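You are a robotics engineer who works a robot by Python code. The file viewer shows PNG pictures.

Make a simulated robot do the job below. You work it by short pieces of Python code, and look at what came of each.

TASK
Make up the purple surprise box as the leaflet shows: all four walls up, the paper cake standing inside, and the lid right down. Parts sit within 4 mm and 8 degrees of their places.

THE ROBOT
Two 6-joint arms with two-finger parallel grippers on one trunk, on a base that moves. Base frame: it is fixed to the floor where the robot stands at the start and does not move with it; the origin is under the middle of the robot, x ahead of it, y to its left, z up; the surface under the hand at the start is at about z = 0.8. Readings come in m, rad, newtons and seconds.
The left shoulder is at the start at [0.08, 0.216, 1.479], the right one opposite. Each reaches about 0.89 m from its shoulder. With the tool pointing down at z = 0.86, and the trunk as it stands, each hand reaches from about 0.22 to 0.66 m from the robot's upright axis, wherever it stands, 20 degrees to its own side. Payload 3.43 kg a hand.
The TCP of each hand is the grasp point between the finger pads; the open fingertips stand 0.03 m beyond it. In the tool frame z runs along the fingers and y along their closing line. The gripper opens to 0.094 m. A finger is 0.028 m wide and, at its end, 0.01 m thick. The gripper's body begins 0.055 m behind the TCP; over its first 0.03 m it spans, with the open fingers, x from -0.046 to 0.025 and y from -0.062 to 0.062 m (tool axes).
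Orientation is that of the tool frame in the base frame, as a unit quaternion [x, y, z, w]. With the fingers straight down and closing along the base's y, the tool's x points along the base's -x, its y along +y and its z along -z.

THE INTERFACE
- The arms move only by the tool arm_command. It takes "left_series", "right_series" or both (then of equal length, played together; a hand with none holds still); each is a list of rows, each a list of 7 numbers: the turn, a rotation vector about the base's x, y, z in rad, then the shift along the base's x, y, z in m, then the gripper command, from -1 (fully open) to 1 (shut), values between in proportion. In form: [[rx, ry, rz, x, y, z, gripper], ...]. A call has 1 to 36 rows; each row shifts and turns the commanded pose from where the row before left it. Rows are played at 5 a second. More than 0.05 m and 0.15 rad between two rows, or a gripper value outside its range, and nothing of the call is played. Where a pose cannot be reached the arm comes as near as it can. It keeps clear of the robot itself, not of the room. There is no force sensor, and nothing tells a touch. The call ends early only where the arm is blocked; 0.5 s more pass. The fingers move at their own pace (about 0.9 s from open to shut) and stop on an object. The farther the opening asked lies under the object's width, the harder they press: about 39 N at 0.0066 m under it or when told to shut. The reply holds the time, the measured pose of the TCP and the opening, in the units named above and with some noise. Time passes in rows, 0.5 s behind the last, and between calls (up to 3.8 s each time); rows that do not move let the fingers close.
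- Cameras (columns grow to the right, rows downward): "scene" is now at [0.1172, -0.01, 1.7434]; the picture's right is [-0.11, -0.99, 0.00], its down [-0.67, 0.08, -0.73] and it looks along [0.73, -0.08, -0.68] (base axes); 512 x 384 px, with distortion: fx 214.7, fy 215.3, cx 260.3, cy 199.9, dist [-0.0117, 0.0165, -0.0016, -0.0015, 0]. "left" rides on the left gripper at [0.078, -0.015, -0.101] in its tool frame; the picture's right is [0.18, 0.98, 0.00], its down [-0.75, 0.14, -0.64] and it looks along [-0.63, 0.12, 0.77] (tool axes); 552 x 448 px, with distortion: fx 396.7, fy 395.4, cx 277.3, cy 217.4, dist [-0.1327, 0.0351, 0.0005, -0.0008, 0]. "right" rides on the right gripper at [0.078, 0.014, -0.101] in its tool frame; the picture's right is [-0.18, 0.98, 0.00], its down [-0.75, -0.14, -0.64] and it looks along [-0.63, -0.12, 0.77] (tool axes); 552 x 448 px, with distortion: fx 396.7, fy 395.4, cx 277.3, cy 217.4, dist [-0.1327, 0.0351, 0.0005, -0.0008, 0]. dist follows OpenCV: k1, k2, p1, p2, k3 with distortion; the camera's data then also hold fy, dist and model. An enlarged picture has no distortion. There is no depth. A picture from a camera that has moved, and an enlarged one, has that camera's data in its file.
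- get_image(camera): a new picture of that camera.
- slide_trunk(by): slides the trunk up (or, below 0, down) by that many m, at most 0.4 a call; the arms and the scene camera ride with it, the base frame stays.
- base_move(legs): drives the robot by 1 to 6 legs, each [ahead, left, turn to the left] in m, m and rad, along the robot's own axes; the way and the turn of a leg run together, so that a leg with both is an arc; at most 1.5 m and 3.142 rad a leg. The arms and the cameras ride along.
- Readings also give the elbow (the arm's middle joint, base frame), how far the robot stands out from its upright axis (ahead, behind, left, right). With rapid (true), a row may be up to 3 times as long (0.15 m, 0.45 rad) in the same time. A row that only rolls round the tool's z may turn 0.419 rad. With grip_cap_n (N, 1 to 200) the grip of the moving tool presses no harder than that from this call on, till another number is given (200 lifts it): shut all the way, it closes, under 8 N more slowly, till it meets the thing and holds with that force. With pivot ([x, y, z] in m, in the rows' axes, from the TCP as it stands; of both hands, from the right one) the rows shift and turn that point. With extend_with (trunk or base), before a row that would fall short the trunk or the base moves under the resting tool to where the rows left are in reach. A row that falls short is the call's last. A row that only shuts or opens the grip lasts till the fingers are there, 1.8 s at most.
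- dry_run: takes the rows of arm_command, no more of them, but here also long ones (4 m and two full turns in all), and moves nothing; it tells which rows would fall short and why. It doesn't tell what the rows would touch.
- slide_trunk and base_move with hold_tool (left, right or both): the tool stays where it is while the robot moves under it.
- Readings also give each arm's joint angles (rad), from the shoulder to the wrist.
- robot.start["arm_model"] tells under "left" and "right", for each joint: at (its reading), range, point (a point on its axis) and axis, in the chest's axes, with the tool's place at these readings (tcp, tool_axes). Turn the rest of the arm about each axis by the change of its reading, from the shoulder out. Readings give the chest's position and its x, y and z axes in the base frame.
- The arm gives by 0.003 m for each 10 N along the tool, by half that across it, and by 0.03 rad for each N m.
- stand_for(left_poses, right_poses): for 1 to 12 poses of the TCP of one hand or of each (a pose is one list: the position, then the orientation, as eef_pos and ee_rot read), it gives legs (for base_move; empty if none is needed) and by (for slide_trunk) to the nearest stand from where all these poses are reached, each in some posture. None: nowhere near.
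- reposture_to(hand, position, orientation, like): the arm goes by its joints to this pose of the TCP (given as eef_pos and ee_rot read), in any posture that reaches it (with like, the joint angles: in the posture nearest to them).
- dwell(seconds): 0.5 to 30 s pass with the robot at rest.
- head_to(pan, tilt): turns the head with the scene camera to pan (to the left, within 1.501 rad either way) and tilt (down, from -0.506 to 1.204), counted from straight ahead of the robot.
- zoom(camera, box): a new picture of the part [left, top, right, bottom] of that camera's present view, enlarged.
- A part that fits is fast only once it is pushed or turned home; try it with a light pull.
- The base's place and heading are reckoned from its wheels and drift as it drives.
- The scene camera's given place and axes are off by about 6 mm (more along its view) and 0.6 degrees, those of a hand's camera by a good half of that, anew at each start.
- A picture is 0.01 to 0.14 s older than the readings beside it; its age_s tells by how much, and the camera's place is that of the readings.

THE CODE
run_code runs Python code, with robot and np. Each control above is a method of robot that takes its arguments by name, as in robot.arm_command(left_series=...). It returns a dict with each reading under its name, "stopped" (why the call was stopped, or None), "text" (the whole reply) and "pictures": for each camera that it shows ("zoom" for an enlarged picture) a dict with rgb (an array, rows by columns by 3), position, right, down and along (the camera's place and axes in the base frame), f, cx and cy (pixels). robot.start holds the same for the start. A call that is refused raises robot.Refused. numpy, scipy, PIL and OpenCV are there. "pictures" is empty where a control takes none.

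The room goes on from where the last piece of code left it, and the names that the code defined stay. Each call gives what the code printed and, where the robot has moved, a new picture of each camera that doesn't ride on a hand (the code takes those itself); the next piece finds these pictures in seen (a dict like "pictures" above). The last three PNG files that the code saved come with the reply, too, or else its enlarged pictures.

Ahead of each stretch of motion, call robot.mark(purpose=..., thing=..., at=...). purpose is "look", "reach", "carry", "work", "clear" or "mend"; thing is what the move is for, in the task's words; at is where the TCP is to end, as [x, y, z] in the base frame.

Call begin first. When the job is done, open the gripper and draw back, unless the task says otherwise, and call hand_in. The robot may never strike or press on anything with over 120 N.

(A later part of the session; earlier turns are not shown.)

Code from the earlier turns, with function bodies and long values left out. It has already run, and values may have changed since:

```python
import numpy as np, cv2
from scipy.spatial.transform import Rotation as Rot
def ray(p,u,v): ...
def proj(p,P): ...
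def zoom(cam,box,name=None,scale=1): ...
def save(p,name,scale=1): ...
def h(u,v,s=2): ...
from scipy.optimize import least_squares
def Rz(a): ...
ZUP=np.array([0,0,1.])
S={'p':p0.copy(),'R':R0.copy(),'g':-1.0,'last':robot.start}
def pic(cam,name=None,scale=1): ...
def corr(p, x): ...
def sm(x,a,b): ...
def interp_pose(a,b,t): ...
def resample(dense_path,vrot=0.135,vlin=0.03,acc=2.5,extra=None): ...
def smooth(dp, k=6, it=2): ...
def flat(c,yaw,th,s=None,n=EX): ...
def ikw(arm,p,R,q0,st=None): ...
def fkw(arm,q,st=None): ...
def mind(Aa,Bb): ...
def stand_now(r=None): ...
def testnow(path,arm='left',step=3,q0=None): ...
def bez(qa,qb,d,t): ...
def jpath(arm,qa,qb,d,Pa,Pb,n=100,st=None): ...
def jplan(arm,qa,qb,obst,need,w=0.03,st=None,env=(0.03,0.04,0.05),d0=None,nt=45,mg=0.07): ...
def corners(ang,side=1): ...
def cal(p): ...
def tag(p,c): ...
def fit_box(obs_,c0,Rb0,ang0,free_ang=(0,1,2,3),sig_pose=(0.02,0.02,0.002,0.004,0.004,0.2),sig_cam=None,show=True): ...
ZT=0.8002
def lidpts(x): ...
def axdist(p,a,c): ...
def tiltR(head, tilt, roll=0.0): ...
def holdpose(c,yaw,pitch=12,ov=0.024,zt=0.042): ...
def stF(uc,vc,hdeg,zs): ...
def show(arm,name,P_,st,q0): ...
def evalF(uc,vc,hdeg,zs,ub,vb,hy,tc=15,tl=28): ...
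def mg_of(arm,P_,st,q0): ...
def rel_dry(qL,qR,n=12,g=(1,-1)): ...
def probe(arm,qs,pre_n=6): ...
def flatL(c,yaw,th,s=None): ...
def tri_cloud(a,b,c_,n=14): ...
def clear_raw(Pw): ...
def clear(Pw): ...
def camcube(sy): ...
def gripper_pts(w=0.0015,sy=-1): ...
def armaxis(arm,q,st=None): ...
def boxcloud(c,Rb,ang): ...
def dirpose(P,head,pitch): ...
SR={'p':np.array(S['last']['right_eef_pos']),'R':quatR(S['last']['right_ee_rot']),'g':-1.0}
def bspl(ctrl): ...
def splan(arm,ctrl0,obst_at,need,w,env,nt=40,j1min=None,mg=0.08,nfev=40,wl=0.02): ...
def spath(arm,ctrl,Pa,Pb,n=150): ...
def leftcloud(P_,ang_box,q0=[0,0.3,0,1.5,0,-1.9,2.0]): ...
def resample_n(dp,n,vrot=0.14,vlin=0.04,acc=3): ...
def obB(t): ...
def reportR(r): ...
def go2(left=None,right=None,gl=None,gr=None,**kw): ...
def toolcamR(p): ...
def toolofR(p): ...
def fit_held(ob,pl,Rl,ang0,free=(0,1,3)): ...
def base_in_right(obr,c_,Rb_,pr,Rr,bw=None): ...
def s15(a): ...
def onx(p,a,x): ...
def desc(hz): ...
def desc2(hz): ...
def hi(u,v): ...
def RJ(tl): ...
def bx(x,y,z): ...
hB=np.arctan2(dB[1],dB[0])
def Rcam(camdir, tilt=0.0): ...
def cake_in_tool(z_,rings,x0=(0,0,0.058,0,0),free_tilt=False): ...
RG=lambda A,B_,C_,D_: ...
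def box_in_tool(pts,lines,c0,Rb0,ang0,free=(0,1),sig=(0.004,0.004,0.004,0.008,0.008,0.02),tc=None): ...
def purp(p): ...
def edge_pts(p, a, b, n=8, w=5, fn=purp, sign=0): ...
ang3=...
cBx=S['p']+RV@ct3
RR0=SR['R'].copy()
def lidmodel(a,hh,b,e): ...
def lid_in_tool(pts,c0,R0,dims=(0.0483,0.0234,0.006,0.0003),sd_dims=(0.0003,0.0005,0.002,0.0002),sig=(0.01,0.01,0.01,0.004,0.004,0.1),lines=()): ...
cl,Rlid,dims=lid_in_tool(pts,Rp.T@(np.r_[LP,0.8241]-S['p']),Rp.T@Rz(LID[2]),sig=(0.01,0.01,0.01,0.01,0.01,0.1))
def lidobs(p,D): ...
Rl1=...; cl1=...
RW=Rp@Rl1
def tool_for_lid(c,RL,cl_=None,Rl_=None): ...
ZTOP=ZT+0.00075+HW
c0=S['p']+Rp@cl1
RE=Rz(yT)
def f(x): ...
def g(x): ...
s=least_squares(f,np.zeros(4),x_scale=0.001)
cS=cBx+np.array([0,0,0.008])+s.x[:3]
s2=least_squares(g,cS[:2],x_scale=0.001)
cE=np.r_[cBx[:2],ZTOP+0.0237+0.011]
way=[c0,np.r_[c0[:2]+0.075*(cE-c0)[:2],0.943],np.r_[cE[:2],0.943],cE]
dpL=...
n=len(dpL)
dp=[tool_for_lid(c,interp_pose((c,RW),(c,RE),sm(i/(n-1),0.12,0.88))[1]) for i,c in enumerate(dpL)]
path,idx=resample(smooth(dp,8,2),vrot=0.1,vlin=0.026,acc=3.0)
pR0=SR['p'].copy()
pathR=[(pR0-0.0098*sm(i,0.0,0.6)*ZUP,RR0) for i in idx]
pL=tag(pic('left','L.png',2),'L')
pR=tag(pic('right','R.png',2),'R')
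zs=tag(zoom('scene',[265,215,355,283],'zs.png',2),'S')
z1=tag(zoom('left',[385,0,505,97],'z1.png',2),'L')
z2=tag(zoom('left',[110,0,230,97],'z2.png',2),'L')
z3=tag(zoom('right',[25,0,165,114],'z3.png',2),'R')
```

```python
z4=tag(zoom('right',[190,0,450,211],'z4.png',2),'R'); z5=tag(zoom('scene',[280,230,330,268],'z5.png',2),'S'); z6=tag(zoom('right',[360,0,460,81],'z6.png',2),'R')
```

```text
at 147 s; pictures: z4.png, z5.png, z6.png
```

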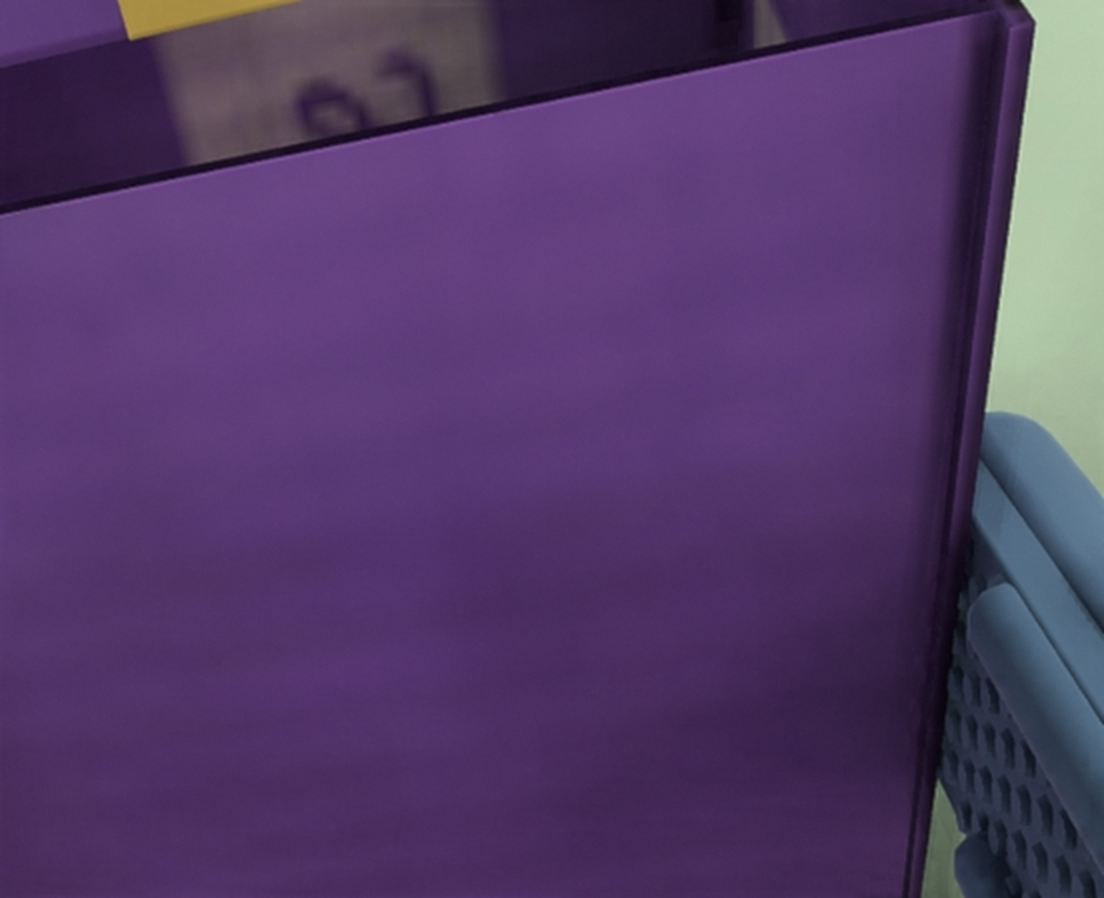

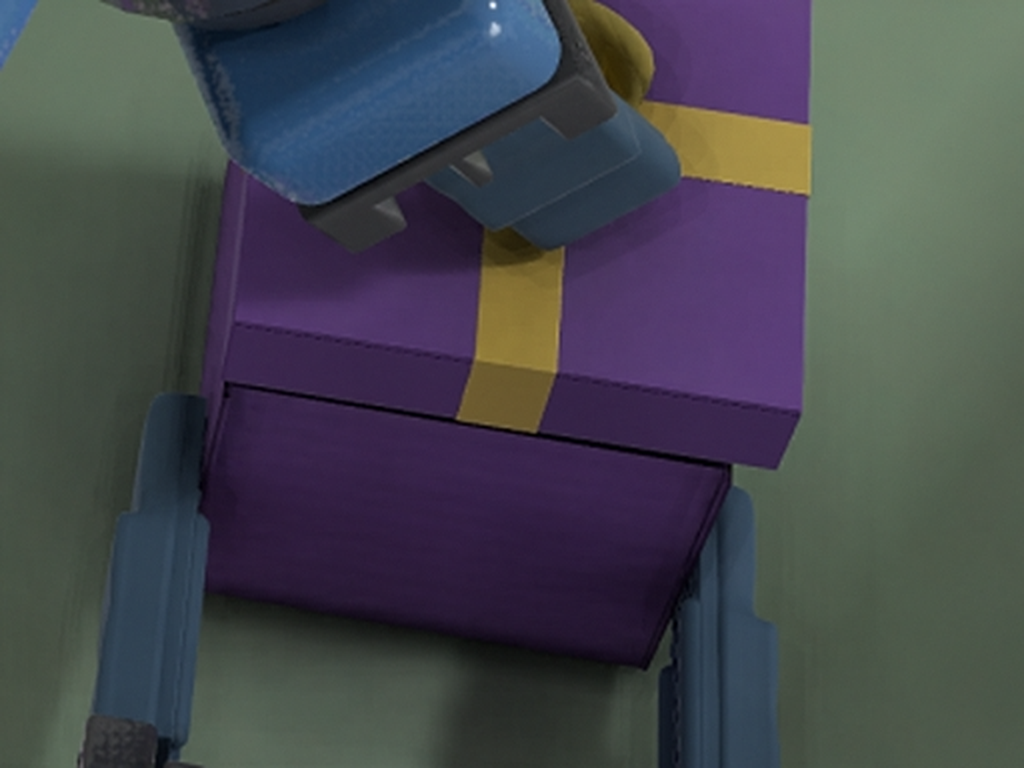

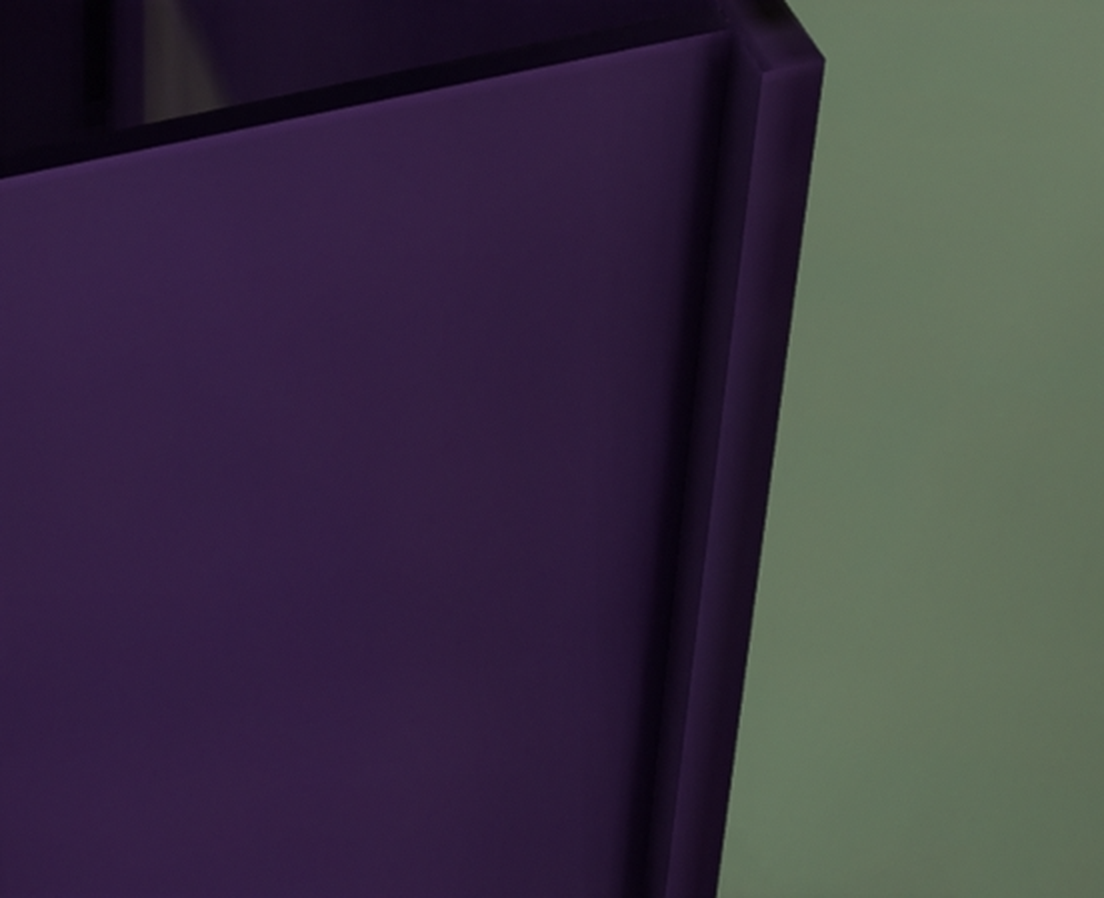

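```python
def lidmodel2(a,hh,b,e):
    D=lidmodel(a,hh,b,e)
    for k in ('DA','AD','AB','BA','BC','CB','CD','DC'): D[k+'r']=np.r_[D[k][:2],-hh]
    return D
def bundle(pts,lines,cb0,Rb0,cl0,Rl0,ang0=None,verbose=True):
    ang0=ang3 if ang0 is None else ang0
    cams=['L','R','S']; sc={'L':(0.0005,0.002),'R':(0.003,0.008),'S':(0.006,0.008)}
    def un(x):
        cb=cb0+x[:3]; Rb_=Rb0@Rot.from_rotvec(x[3:6]).as_matrix(); cl_=cl0+x[6:9]; Rl_=Rl0@Rot.from_rotvec(x[9:12]).as_matrix()
        ang=np.array(ang0,float); ang[:4]+=x[34:38]
        W={k:cb+Rb_@(v*np.array([1+x[38],1+x[39],1])) for k,v in corners(ang).items()}; W.update({'l'+k:cl_+Rl_@v for k,v in lidmodel2(*(dims+x[12:16])).items()})
        return cb,Rb_,cl_,Rl_,W,ang
    def f(x):
        W=un(x)[4]; z=x[16:34].reshape(3,6); r=[]; cc={}
        def cam(p):
            if id(p) not in cc: cc[id(p)]=corr(cal(p),z[cams.index(p['cam'])])
            return cc[id(p)]
        for p,k,a,sg in pts: r+=list((proj(cam(p),W[k])-np.array(h(*a)))/sg)
        for p,(k1,k2),a,sg in lines:
            o_,d_=ray(cam(p),*h(*a)); n_=np.cross(W[k1]-o_,W[k2]-o_); r.append(p['f']*(n_@d_)/np.linalg.norm(n_)/np.linalg.norm(d_)/sg)
        pr=[x[:3]/0.004,x[3:6]/0.015,x[6:9]/0.004,x[9:12]/0.02,x[12:16]/np.array([0.0003,0.0003,0.0002,0.0002]),x[34:38]/np.array([1,1,0.15,0.15]),x[38:40]/0.005]
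        for cm,zz in zip(cams,z): pr+=[zz[:3]/sc[cm][0],zz[3:]/sc[cm][1]]
        return np.r_[r,np.concatenate(pr)]
    s=least_squares(f,np.zeros(40),x_scale=np.r_[[0.001]*34,[0.1]*4,[0.001]*2]); cb,Rb_,cl_,Rl_,W,ang=un(s.x)
    def rel(x):
        cb,Rb_,cl_,Rl_,W,_=un(x); top=np.mean([W[k] for k in ('FLo','FJo','SLo','SJo')],0); bot=np.mean([W['l'+k+'b'] for k in 'ABCD'],0)
        return np.r_[Rb_.T@(bot-top),Rot.from_matrix(Rb_.T@Rl_@Rz(np.pi)).as_rotvec()]
    v=rel(s.x); Jr=np.array([(rel(s.x+1e-6*e_)-v)/1e-6 for e_ in np.eye(40)]).T; sd=np.sqrt(np.diag(Jr@np.linalg.inv(s.jac.T@s.jac)@Jr.T))
    if verbose:
        print('res',s.fun[:-40].round(1)); print('cost %.1f'%(2*s.cost),'n',len(s.fun)-40,'lid dims',dims+s.x[12:16],'ang',ang.round(2),'box scale',s.x[38:40])
        print('lid rim minus box rim (to Love, to For You, up) mm',(1e3*v[:3]).round(2),'sd',(1e3*sd[:3]).round(2),'turn deg',np.degrees(v[3:]).round(2),'sd',np.degrees(sd[3:]).round(2))
        print('box',cb,'tilt',np.degrees(Rb_[2,:2]).round(2),'yaw %.2f'%np.degrees(np.arctan2(Rb_[1,0],Rb_[0,0])),'lid',cl_,'tilt',np.degrees(Rl_[2,:2]).round(2))
    return v,cb,Rb_,cl_,Rl_,W
pts=[(z1,'SJo',(725,495),1.2),(z1,'SJi',(694,514),1.2),(z1,'JSo',(648,473),2),(z1,'lBb',(825,686),1.2),(z1,'lBA',(241,690),1.2),(z1,'lBAr',(226,151),1.5),
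     (z2,'FLo',(340,558),1.5),(z2,'lDb',(241,775),1.2),(z2,'lDA',(397,754),1.2),(z2,'lAD',(530,548),1.5),(z2,'lDAr',(522,258),1.5),(z2,'lADr',(655,19),1.5),
     (pL,'lDt',(235,264),0.6),(pL,'lBt',(974,261),0.6),(pL,'lCt',(613,405),0.6),(pL,'lAB',(756,97),0.6),
     (z3,'lAb',(305,369),1.2),(z3,'SLo',(502,589),1.2),(z3,'SLi',(538,583),1.5),(z4,'lADr',(130,40),1.0),(z6,'FLo',(826,58),1.5),(z6,'FLi',(765,71),2),(pR,'SLo0',(394,504),1.0),(pR,'FLo0',(826,447),1.0),
     (z5,'lAt',(235,319),1.5),(z5,'lAb',(224,381),1.5),(z5,'lDt',(802,409),1.2),(z5,'lDb',(777,470),1.2),(z5,'lAD',(474,358),1.5),(z5,'lDA',(558,372),1.5),(z5,'lADr',(456,420),1.2),(z5,'lDAr',(539,433),1.2),(z5,'lDC',(810,195),1.2),(z5,'lCD',(811,126),1.2),(z5,'FLo0',(647,669),2),(zs,'lCt',(622,129),0.8)]
lines=[(z1,('SJo','SLo'),(195,0),1.2),(z1,('SJo','SJo0'),(693,0),1.2),(z1,('lAb','lBb'),(610,495),1.2),(z1,('lBb','lBt'),(848,895),1.2),(z2,('FLo','FLo0'),(455,146),1.2),
       (z3,('lAb','lAt'),(62,0),1.2),(z3,('lAb','lDb'),(660,288),1.2),(z3,('lAb','lDb'),(1100,187),1.2),(z3,('SLo','SLo0'),(698,897),1.2),(z3,('SLo','SJo'),(660,288),1.2),(z4,('lADr','lDAr'),(298,0),1.0),(z6,('FLo','FLo0'),(718,895),1.5),(z5,('FLo','FLo0'),(731,486),1.5),(z5,('SLo','SJo'),(229,165),2)]
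cb0=np.r_[cBx[:2],ZT+0.001]
v,cb,Rbx,clw,Rlw,W=bundle(pts,lines,cb0,Rz(hB),S['p']+S['R']@cl1,S['R']@Rl1)
```

```text
res [ 0.6  0.2 -0.3  0.1  0.3 -0.4  0.  -0.4 -0.1 -0.2  0.4  0.5  0.1  0.3
  0.1 -0.4  0.4 -0.1 -0.6  0.  -0.1 -0.2 -0.1 -0.1 -0.2  1.4  0.7  0.9
  0.  -1.2  0.2 -1.   0.5 -0.  -0.5  0.6 -0.2 -0.1 -0.1 -0.1  0.9 -0.1
 -0.7  0.2 -0.6  0.5  0.1  0.1 -0.4  0.2 -1.1 -0.2  0.8  0.6 -0.1 -0.1
  0.5  0.3  0.   0.   0.1 -0.1 -1.  -0.1 -0.4 -0.2 -0.4 -0.5 -0.7  0.7
 -0.1 -0.6 -0.3  1.  -0.6 -0.5 -0.4  0.   0.2  0.4  0.6  0.  -0.3 -0.6
  0.2 -4.1]
cost 42.1 n 86 lid dims [0.0485 0.0236 0.007  0.0003] ang [91.53 92.24 90.07 89.93] box scale [-0.0002  0.0004]
lid rim minus box rim (to Love, to For You, up) mm [-1.83  2.15  9.27] sd [0.18 0.16 0.19] turn deg [ 0.41 -0.7   0.33] sd [0.13 0.16 0.19]
box [ 0.7496 -0.0704  0.8028] tilt [-0.7  -0.19] yaw 154.03 lid [ 0.7492 -0.0728  0.9236] tilt [-0.   -0.21]
at 147 s; pictures: none, as the robot has not moved
```

```python
def lidmove(dxyz,rv,Rb_):
    # shift of the rim's centre and turn, both in box axes
    rim=S['p']+S['R']@(cl1-Rl1[:,2]*0.0236); dR=Rot.from_rotvec(Rb_@rv).as_matrix()
    return rim+Rb_@dxyz+dR@(S['p']-rim),dR@S['R']
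k=np.array([0.7,0.7,1.0])
path=[lidmove(np.array([-v[0]*a,-v[1]*a,-(v[2]-0.0028)*b]),-v[3:]*k*a,Rbx) for a,b in ((0.35,0.2),(0.8,0.55),(1,0.85),(1,1))]
robot.mark(purpose='carry',thing='lid',at=path[-1][0].tolist())
r=go2(left=path,gl=1.0)
pL=tag(pic('left'),'L'); pR=tag(pic('right'),'R')
z1=tag(zoom('left',[385,0,505,97],'z1.png',2),'L'); z2=tag(zoom('left',[110,0,230,97],'z2.png',2),'L'); z3=tag(zoom('right',[25,0,165,114],'z3.png',2),'R')
```

```text
t 148.1 stopped None p [ 0.7486 -0.0595  0.9523] dp mm [-0.2  0.3  0.6] dR deg [-0.18 -0.17 -0.04] w 0.0335 q [ -0.  -1.   0. 123.  18. -96. -33.] chest [0.3277, 0.218, 1.3562]
R: p [ 0.6968 -0.0471  0.8408] dp mm [ 0.5 -1.3  1.4] dR deg [-0.11  0.02  0.05] w 0.0906 q [-55.  -5.   0.  81. -92. -29. -81.]
at 148 s; pictures: scene, z1.png, z2.png, z3.png
```

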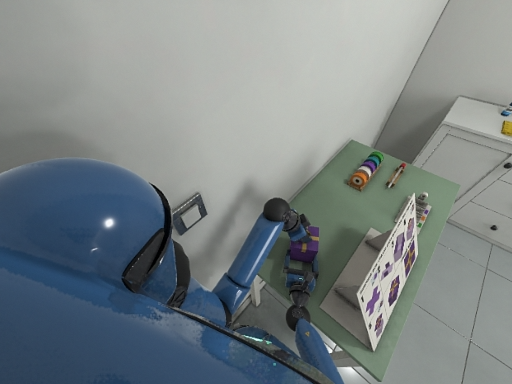

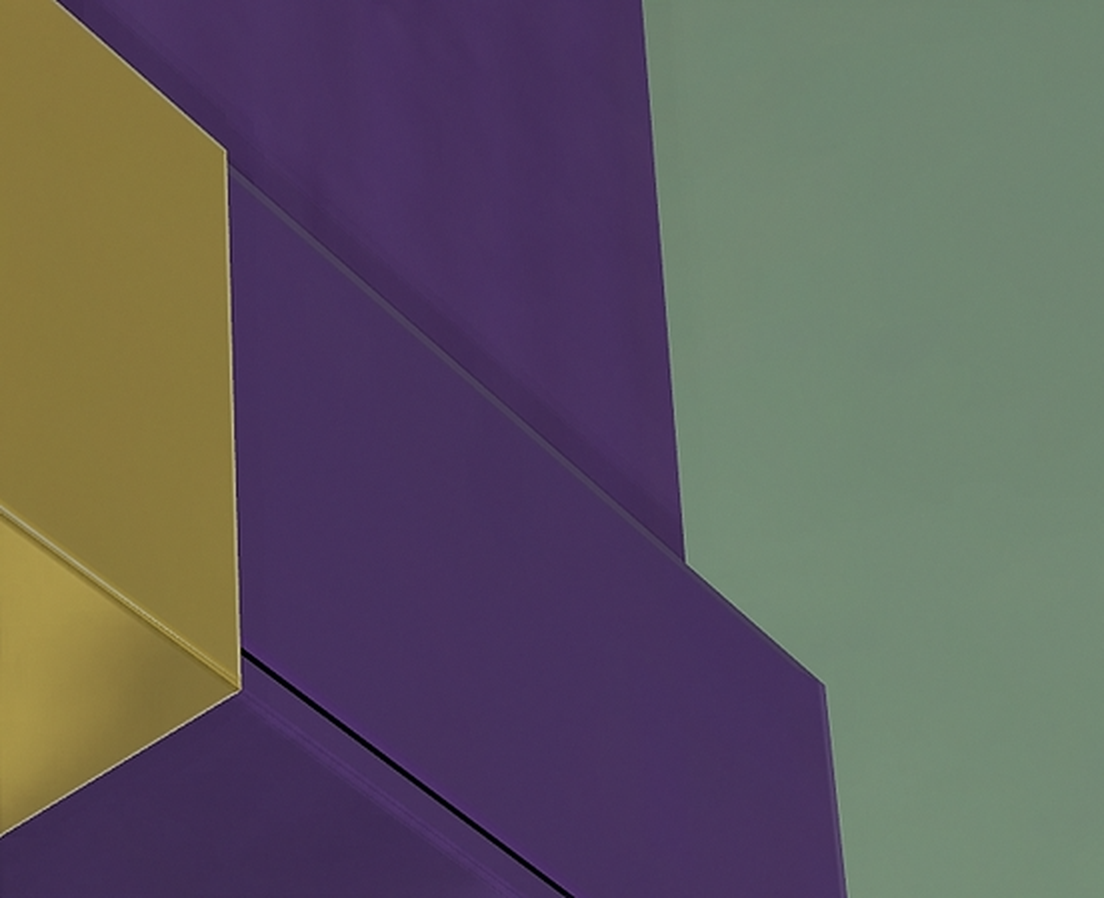

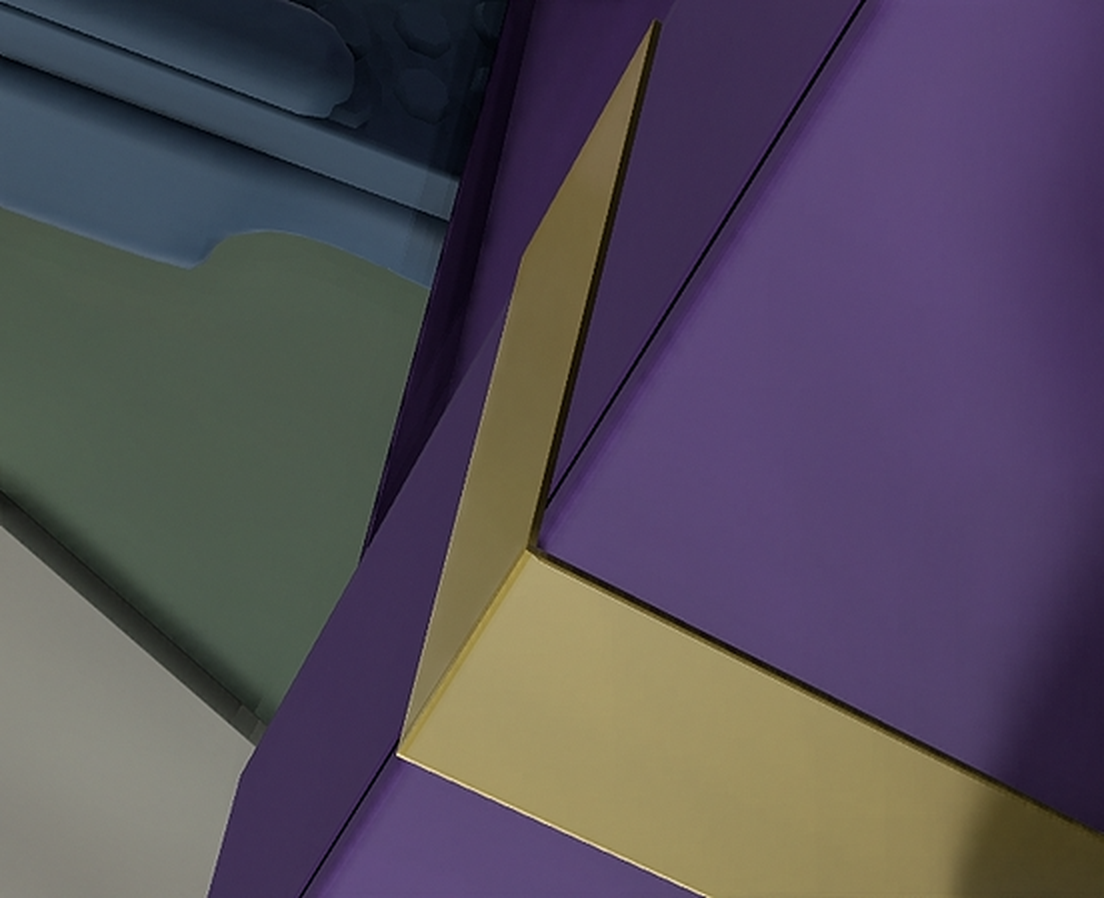

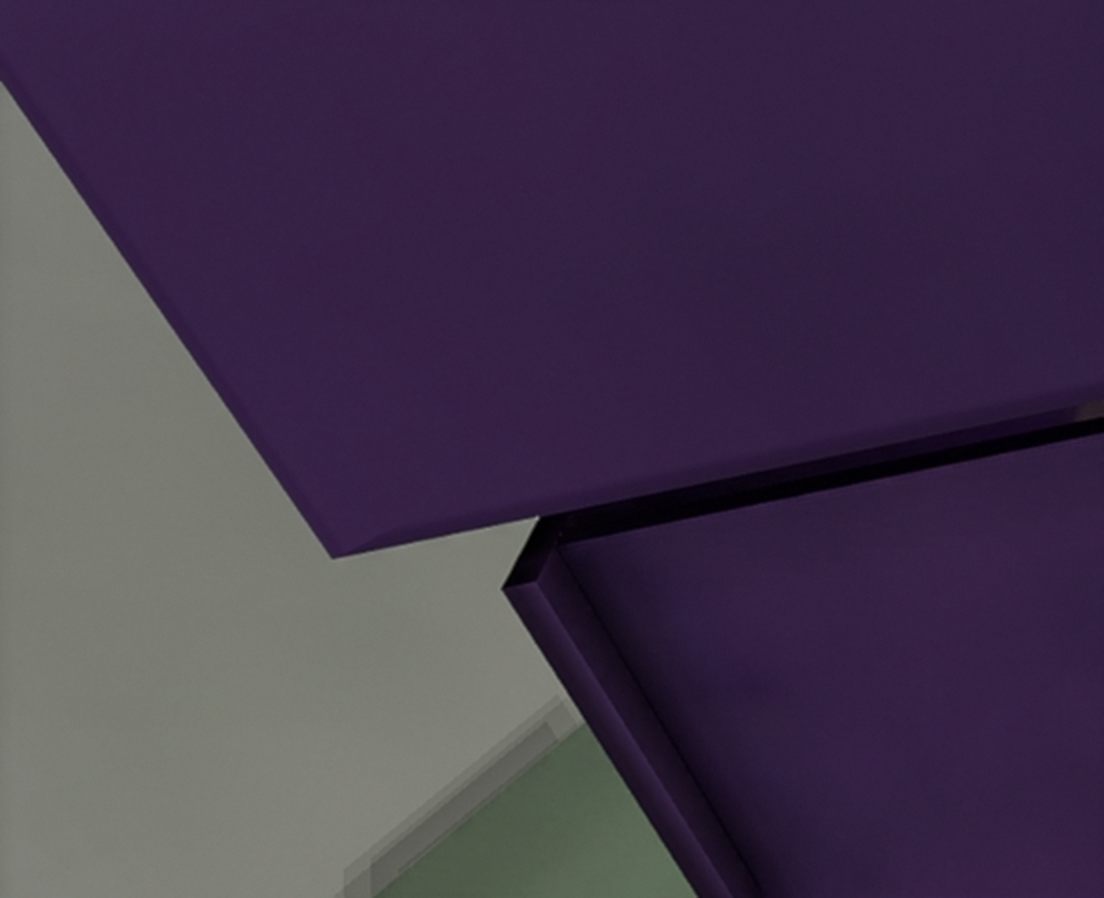

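```python
z4=tag(zoom('right',[190,0,450,211],'z4.png',2),'R'); z5=tag(zoom('scene',[280,230,330,268],'z5.png',2),'S'); save(pL,'L.png',2)
```

```text
at 148 s; pictures: z4.png, z5.png, L.png
```

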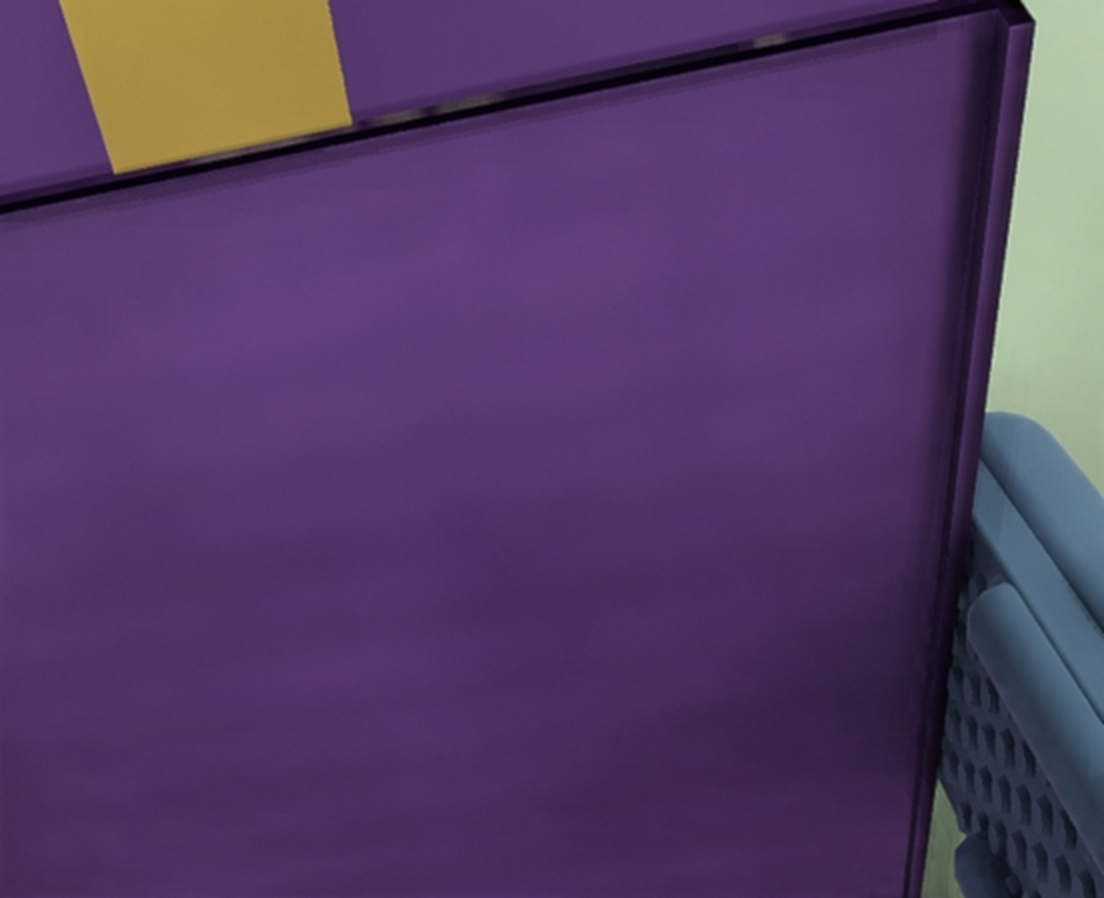

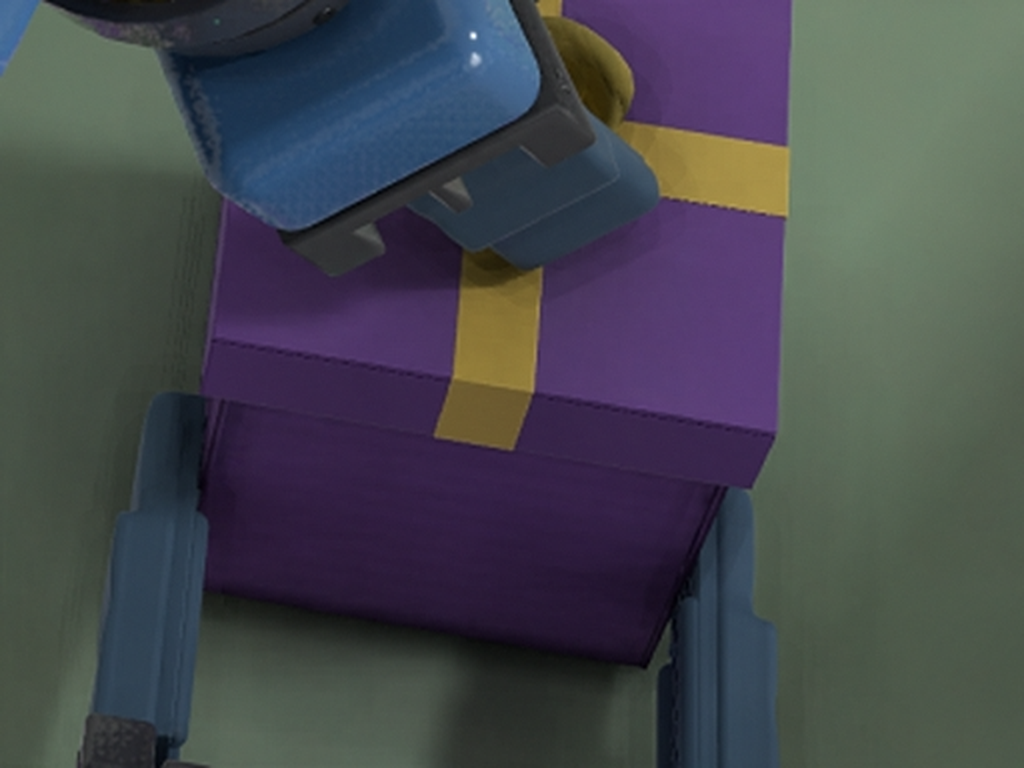

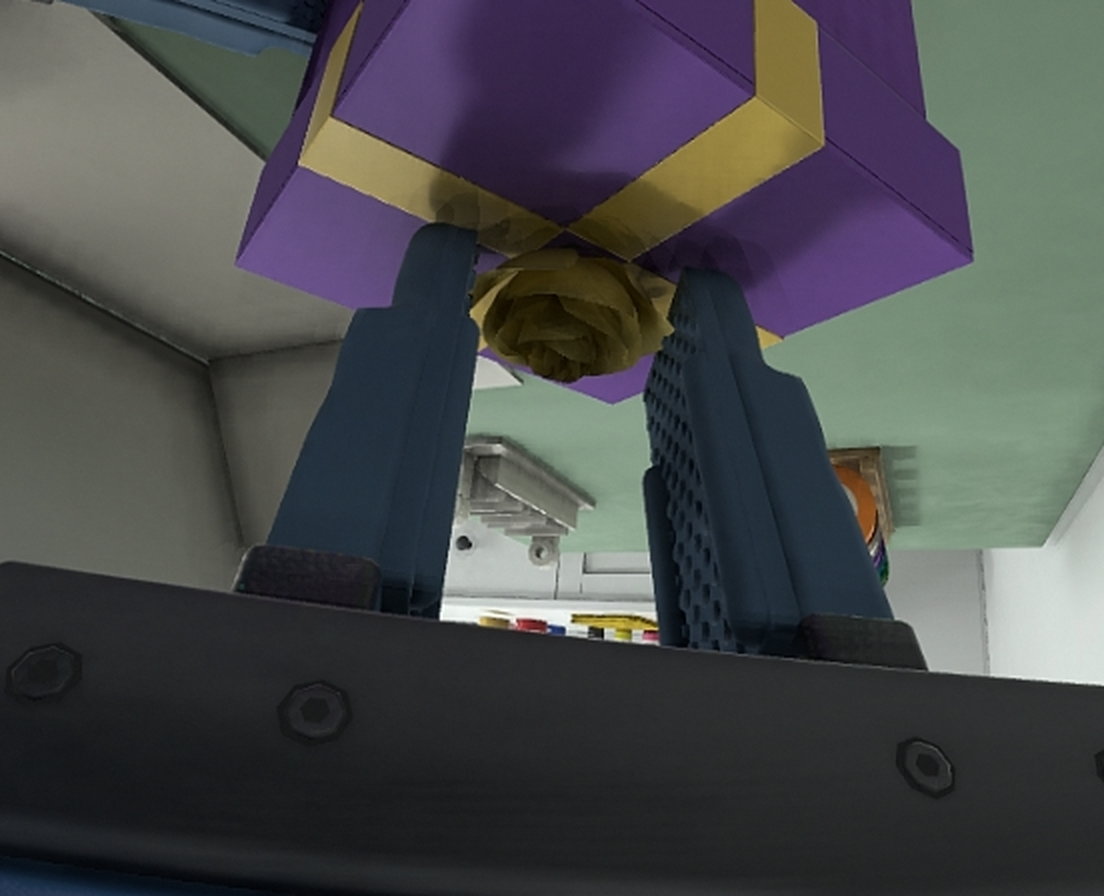

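```python
pts=[(z1,'lBb',(825,686),1.2),(z1,'lBA',(241,690),1.2),(z1,'lBAr',(226,151),1.5),
     (z2,'lDb',(241,775),1.2),(z2,'lDA',(397,754),1.2),(z2,'lAD',(530,548),1.5),(z2,'lDAr',(522,258),1.5),(z2,'lADr',(655,19),1.5),
     (pL,'lDt',(235,264),0.6),(pL,'lBt',(974,261),0.6),(pL,'lCt',(613,405),0.6),(pL,'lAB',(756,97),0.6),
     (z3,'lAb',(333,558),1.2),(z3,'SLo',(502,589),1.2),(z3,'SLi',(538,583),1.5),(z4,'lADr',(114,174),1.0),(z4,'lDAr',(352,124),1.0),(z4,'FLo',(1035,22),1.0),(pR,'SLo0',(394,504),1.0),(pR,'FLo0',(826,447),1.0),
     (z5,'lAt',(213,335),1.5),(z5,'lAb',(201,397),1.5),(z5,'lDt',(777,429),1.2),(z5,'lDb',(752,489),1.2),(z5,'lAD',(451,378),1.5),(z5,'lDA',(533,392),1.5),(z5,'lADr',(434,437),1.2),(z5,'lDAr',(515,451),1.2),(z5,'lDC',(788,216),1.2),(z5,'lCD',(789,148),1.2),(z5,'FLo0',(646,668),2)]
lines=[(z1,('SJo','SJo0'),(642,0),1.2),(z1,('SJo','SJo0'),(686,562),1.2),(z1,('lAb','lBb'),(686,562),1.2),(z1,('lBb','lBt'),(848,895),1.2),(z2,('FLo','FLo0'),(430,290),1.2),(z2,('FLo','FLo0'),(359,565),1.2),
       (z3,('lAb','lAt'),(0,82),1.2),(z3,('lAb','lDb'),(540,516),1.2),(z3,('lAb','lDb'),(1100,391),1.5),(z3,('SLo','SLo0'),(698,897),1.2),(z3,('SLo','SJo'),(540,516),1.2),(z5,('FLo','FLo0'),(728,488),1.5)]
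v,cb,Rbx,clw,Rlw,W=bundle(pts,lines,cb,Rbx,S['p']+S['R']@cl1,S['R']@Rl1)
for k in ('FLo','FJo','SLo','SJo'):
    X=Rlw.T@(W[k]-clw); print(k,'gap to the rim inside, mm',(1e3*(0.047-np.abs(X[:2]))).round(2),'below rim %.1f'%(-1e3*(X[2]+0.0236)))
```

```text
res [-0.1 -0.3  0.1 -0.2  0.5  0.4  0.3 -0.2  0.3 -0.  -0.7  0.  -0.1 -0.2
 -0.1 -0.1 -0.2  1.5  0.7  0.9  0.  -1.   0.3 -1.  -0.3  0.1 -0.4  0.5
 -0.1 -0.1 -0.1 -0.6 -0.2 -0.4  0.1 -0.  -0.6  0.2 -0.2  0.1  0.2  0.5
 -0.1 -0.6  0.5  1.1 -0.3 -0.1  0.6 -0.1  0.6 -0.2 -0.  -0.1 -0.6 -0.3
 -0.6 -0.  -0.2 -0.7 -0.1  0.6  0.5 -0.2 -0.5 -0.6 -0.6  0.2 -0.7  0.3
 -1.8  0.7 -0.   0.2]
cost 23.5 n 74 lid dims [0.0483 0.0236 0.007  0.0003] ang [91.53 92.31 90.04 90.04] box scale [ 0.0015 -0.001 ]
lid rim minus box rim (to Love, to For You, up) mm [-0.47 -0.49  3.23] sd [0.31 0.19 0.32] turn deg [-0.1  -0.32  0.18] sd [0.18 0.31 0.34]
box [ 0.7509 -0.0707  0.8031] tilt [-0.81 -0.03] yaw 153.85 lid [ 0.7501 -0.0699  0.9178] tilt [0.49 0.13]
FLo gap to the rim inside, mm [0.94 1.51] below rim 3.4
FJo gap to the rim inside, mm [2.13 1.22] below rim 2.9
SLo gap to the rim inside, mm [1.23 2.2 ] below rim 3.6
SJo gap to the rim inside, mm [1.84 2.49] below rim 3.1
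at 148 s; pictures: none, as the robot has not moved
```

```python
path=[lidmove(np.array([-v[0]*0.8*a,-v[1]*0.8*a,-0.0072*b]),-v[3:]*0.4*a,Rbx) for a,b in ((0.6,0.15),(1,0.45),(1,0.78),(1,1))]
robot.mark(purpose='carry',thing='lid',at=path[-1][0].tolist())
r=go2(left=path,gl=1.0)
pL=tag(pic('left','L.png',2),'L'); pR=tag(pic('right','R.png',2),'R'); z5=tag(zoom('scene',[280,230,330,268],'z5.png',2),'S')
```

```text
t 149.2 stopped None p [ 0.7491 -0.0585  0.9441] dp mm [ 0.8  1.4 -0.4] dR deg [-0.09 -0.08  0.04] w 0.0335 q [ -0.  -2.   0. 122.  18. -94. -33.] chest [0.3277, 0.218, 1.3562]
R: p [ 0.697  -0.0471  0.8408] dp mm [ 0.7 -1.3  1.4] dR deg [-0.16 -0.23  0.06] w 0.0906 q [-55.  -5.   0.  81. -92. -29. -81.]
at 149 s; pictures: scene, L.png, R.png, z5.png
```

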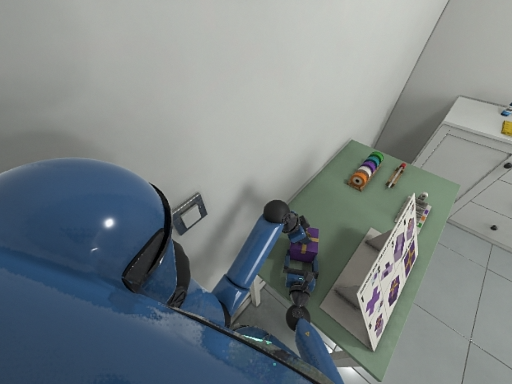

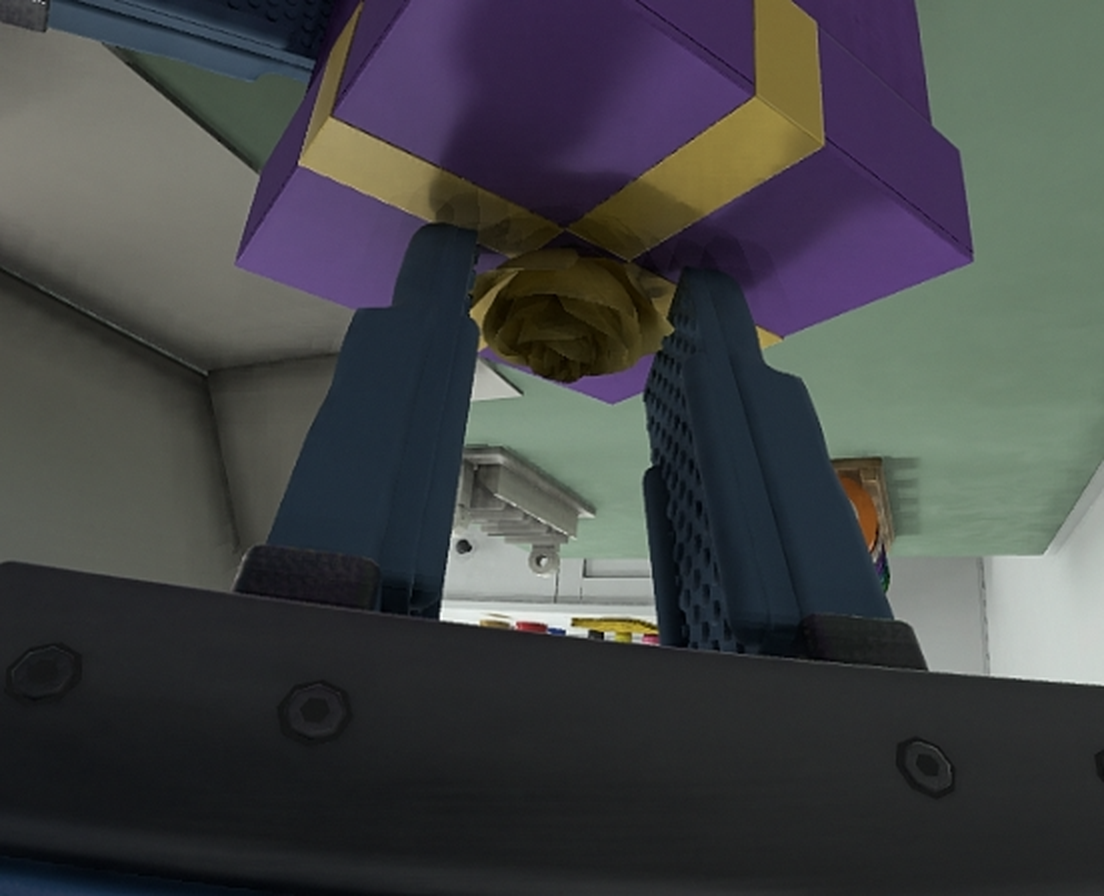

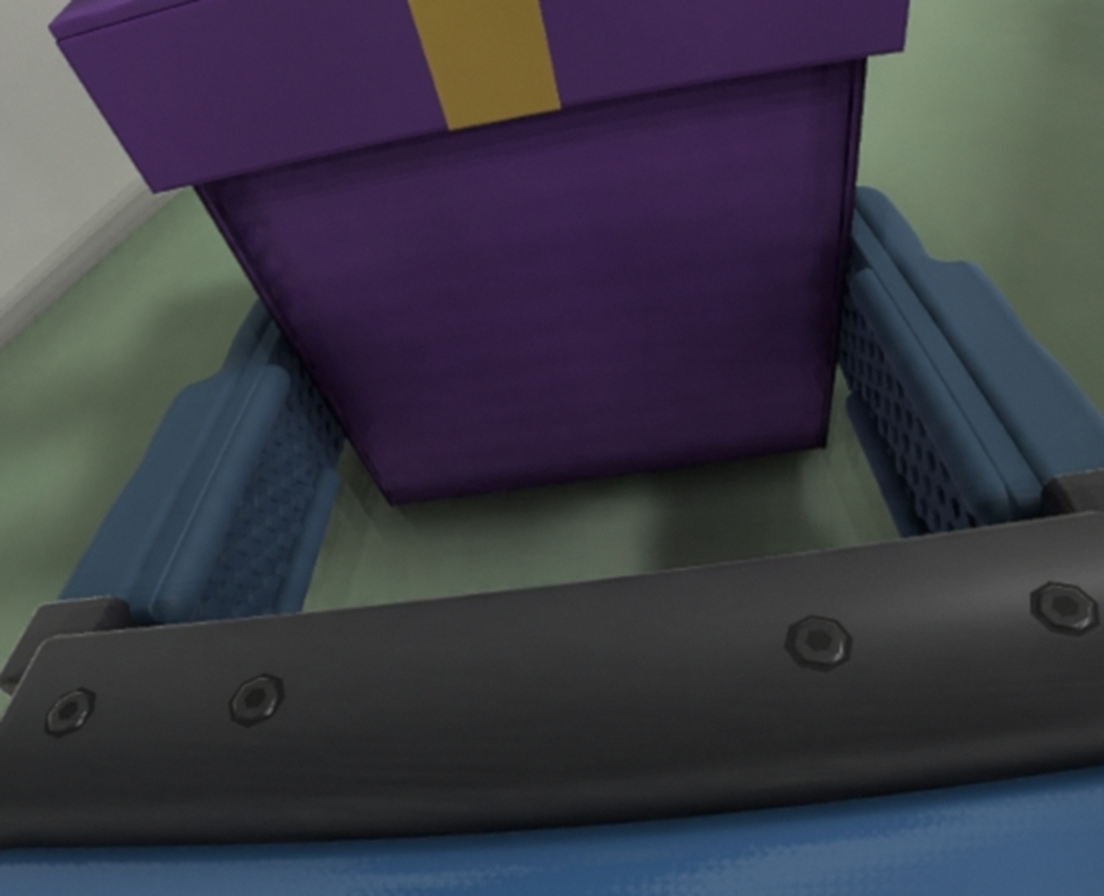

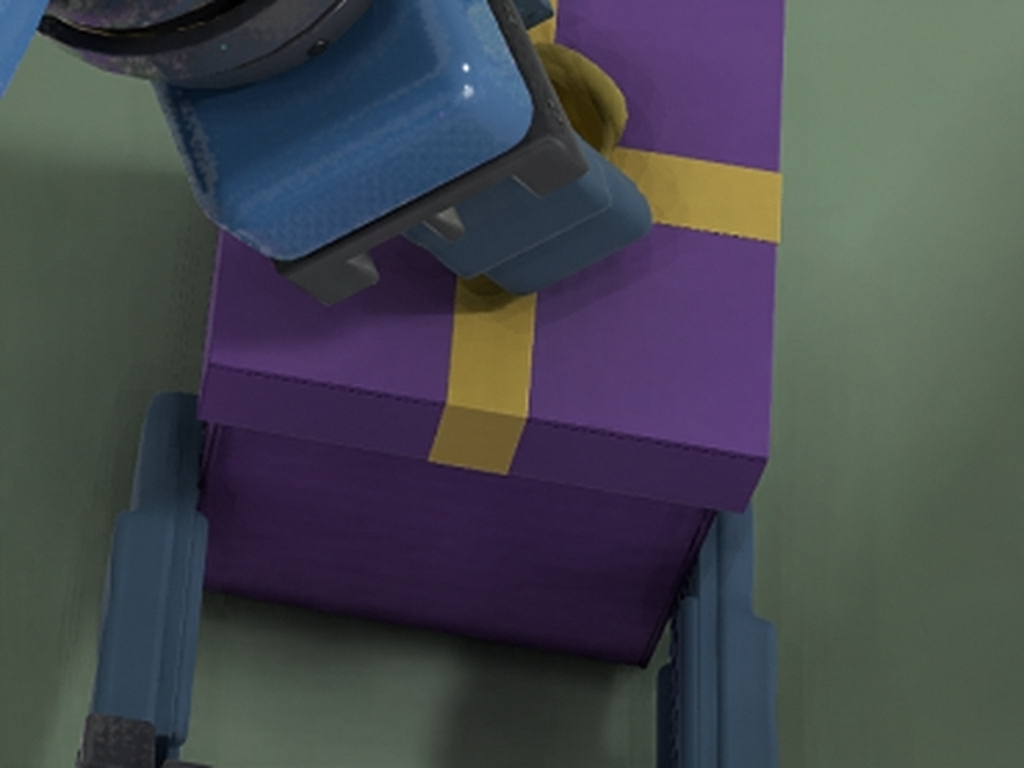

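```python
def lidset(pL): return [(pL,'lDt',(235,264),0.6),(pL,'lBt',(974,261),0.6),(pL,'lCt',(613,405),0.6),(pL,'lAB',(756,97),0.6),(pL,'lBA',(824,147),0.6),(pL,'lDA',(298,163),0.6),(pL,'lAD',(333,116),0.6),(pL,'lBb',(961,151),0.6)]
pts=lidset(pL)+[(pR,'lAt',(49,25),0.8),(pR,'lAb',(154,192),0.6),(pR,'lDb',(904,50),0.6),(pR,'lADr',(449,130),0.6),(pR,'lDAr',(561,108),0.6),(pR,'SLo0',(394,504),0.7),(pR,'FLo0',(826,447),0.7),(pR,'SLo',(172,148),0.7),(pR,'FLo',(868,6),0.7),
  (z5,'lAb',(198,420),1.5),(z5,'lDt',(768,456),1.2),(z5,'lDb',(744,513),1.2),(z5,'lADr',(429,461),1.2),(z5,'lDAr',(509,474),1.2),(z5,'lDC',(780,243),1.2),(z5,'lCD',(781,173),1.2),(z5,'FLo0',(646,668),2)]
lines=[(pL,('SJo','SJo0'),(916,0),0.6),(pL,('SJo','SJo0'),(932,124),0.6),(z5,('FLo','FLo0'),(718,510),1.5)]
v,cb,Rbx,clw,Rlw,W=bundle(pts,lines,cb,Rbx,S['p']+S['R']@cl1,S['R']@Rl1)
print('left to go mm',1e3*(0.0221+v[2]))
```

```text
res [ 0.4  0.9  0.1  1.3 -0.1 -1.1  0.2 -0.8  0.7 -0.3  1.2  0.4 -1.5 -0.4
 -1.4  0.3 -0.7  0.4  0.3  0.4 -0.7  0.7  0.4 -1.   0.3 -0.5  0.4  0.2
  0.1 -0.2 -0.3 -0.4  0.2  0.5  0.  -0.2  1.   0.4 -0.1  0.1 -0.  -0.
 -0.3  0.3 -0.4 -0.2  0.1 -0.1 -0.  -0.2  0.7 -0.7 -0.5]
cost 22.4 n 53 lid dims [0.0484 0.0236 0.007  0.0004] ang [91.53 92.31 90.01 90.08] box scale [-0.0006 -0.0011]
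lid rim minus box rim (to Love, to For You, up) mm [ 1.24 -0.09 -4.06] sd [0.43 0.2  0.44] turn deg [-0.38 -0.27  0.12] sd [0.21 0.41 0.36]
box [ 0.7513 -0.0708  0.8022] tilt [-0.84  0.21] yaw 153.91 lid [ 0.749  -0.0694  0.9097] tilt [0.57 0.17]
left to go mm 18.043939266746488
at 149 s; pictures: none, as the robot has not moved
```

```python
path=[lidmove(np.array([-0.0006*min(1,2*b),0,-0.0195*b]),np.zeros(3),Rbx) for b in (0.08,0.25,0.47,0.68,0.84,0.94,1.0)]
robot.mark(purpose='work',thing='lid, pressed right down',at=path[-1][0].tolist())
r=go2(left=path,gl=1.0)
pL=tag(pic('left','L.png',2),'L'); pR=tag(pic('right','R.png',2),'R'); z5=tag(zoom('scene',[280,230,330,268],'z5.png',2),'S')
```

```text
t 150.7 stopped None p [ 0.7491 -0.0594  0.9256] dp mm [0.  1.  0.6] dR deg [-0.17  0.    0.01] w 0.0335 q [ -0.  -3.   0. 120.  18. -91. -34.] chest [0.3276, 0.2182, 1.3563]
R: p [ 0.6971 -0.0471  0.8407] dp mm [ 0.8 -1.3  1.3] dR deg [-0.09  0.01  0.21] w 0.0906 q [-55.  -5.   0.  81. -92. -29. -81.]
at 151 s; pictures: scene, L.png, R.png, z5.png
```

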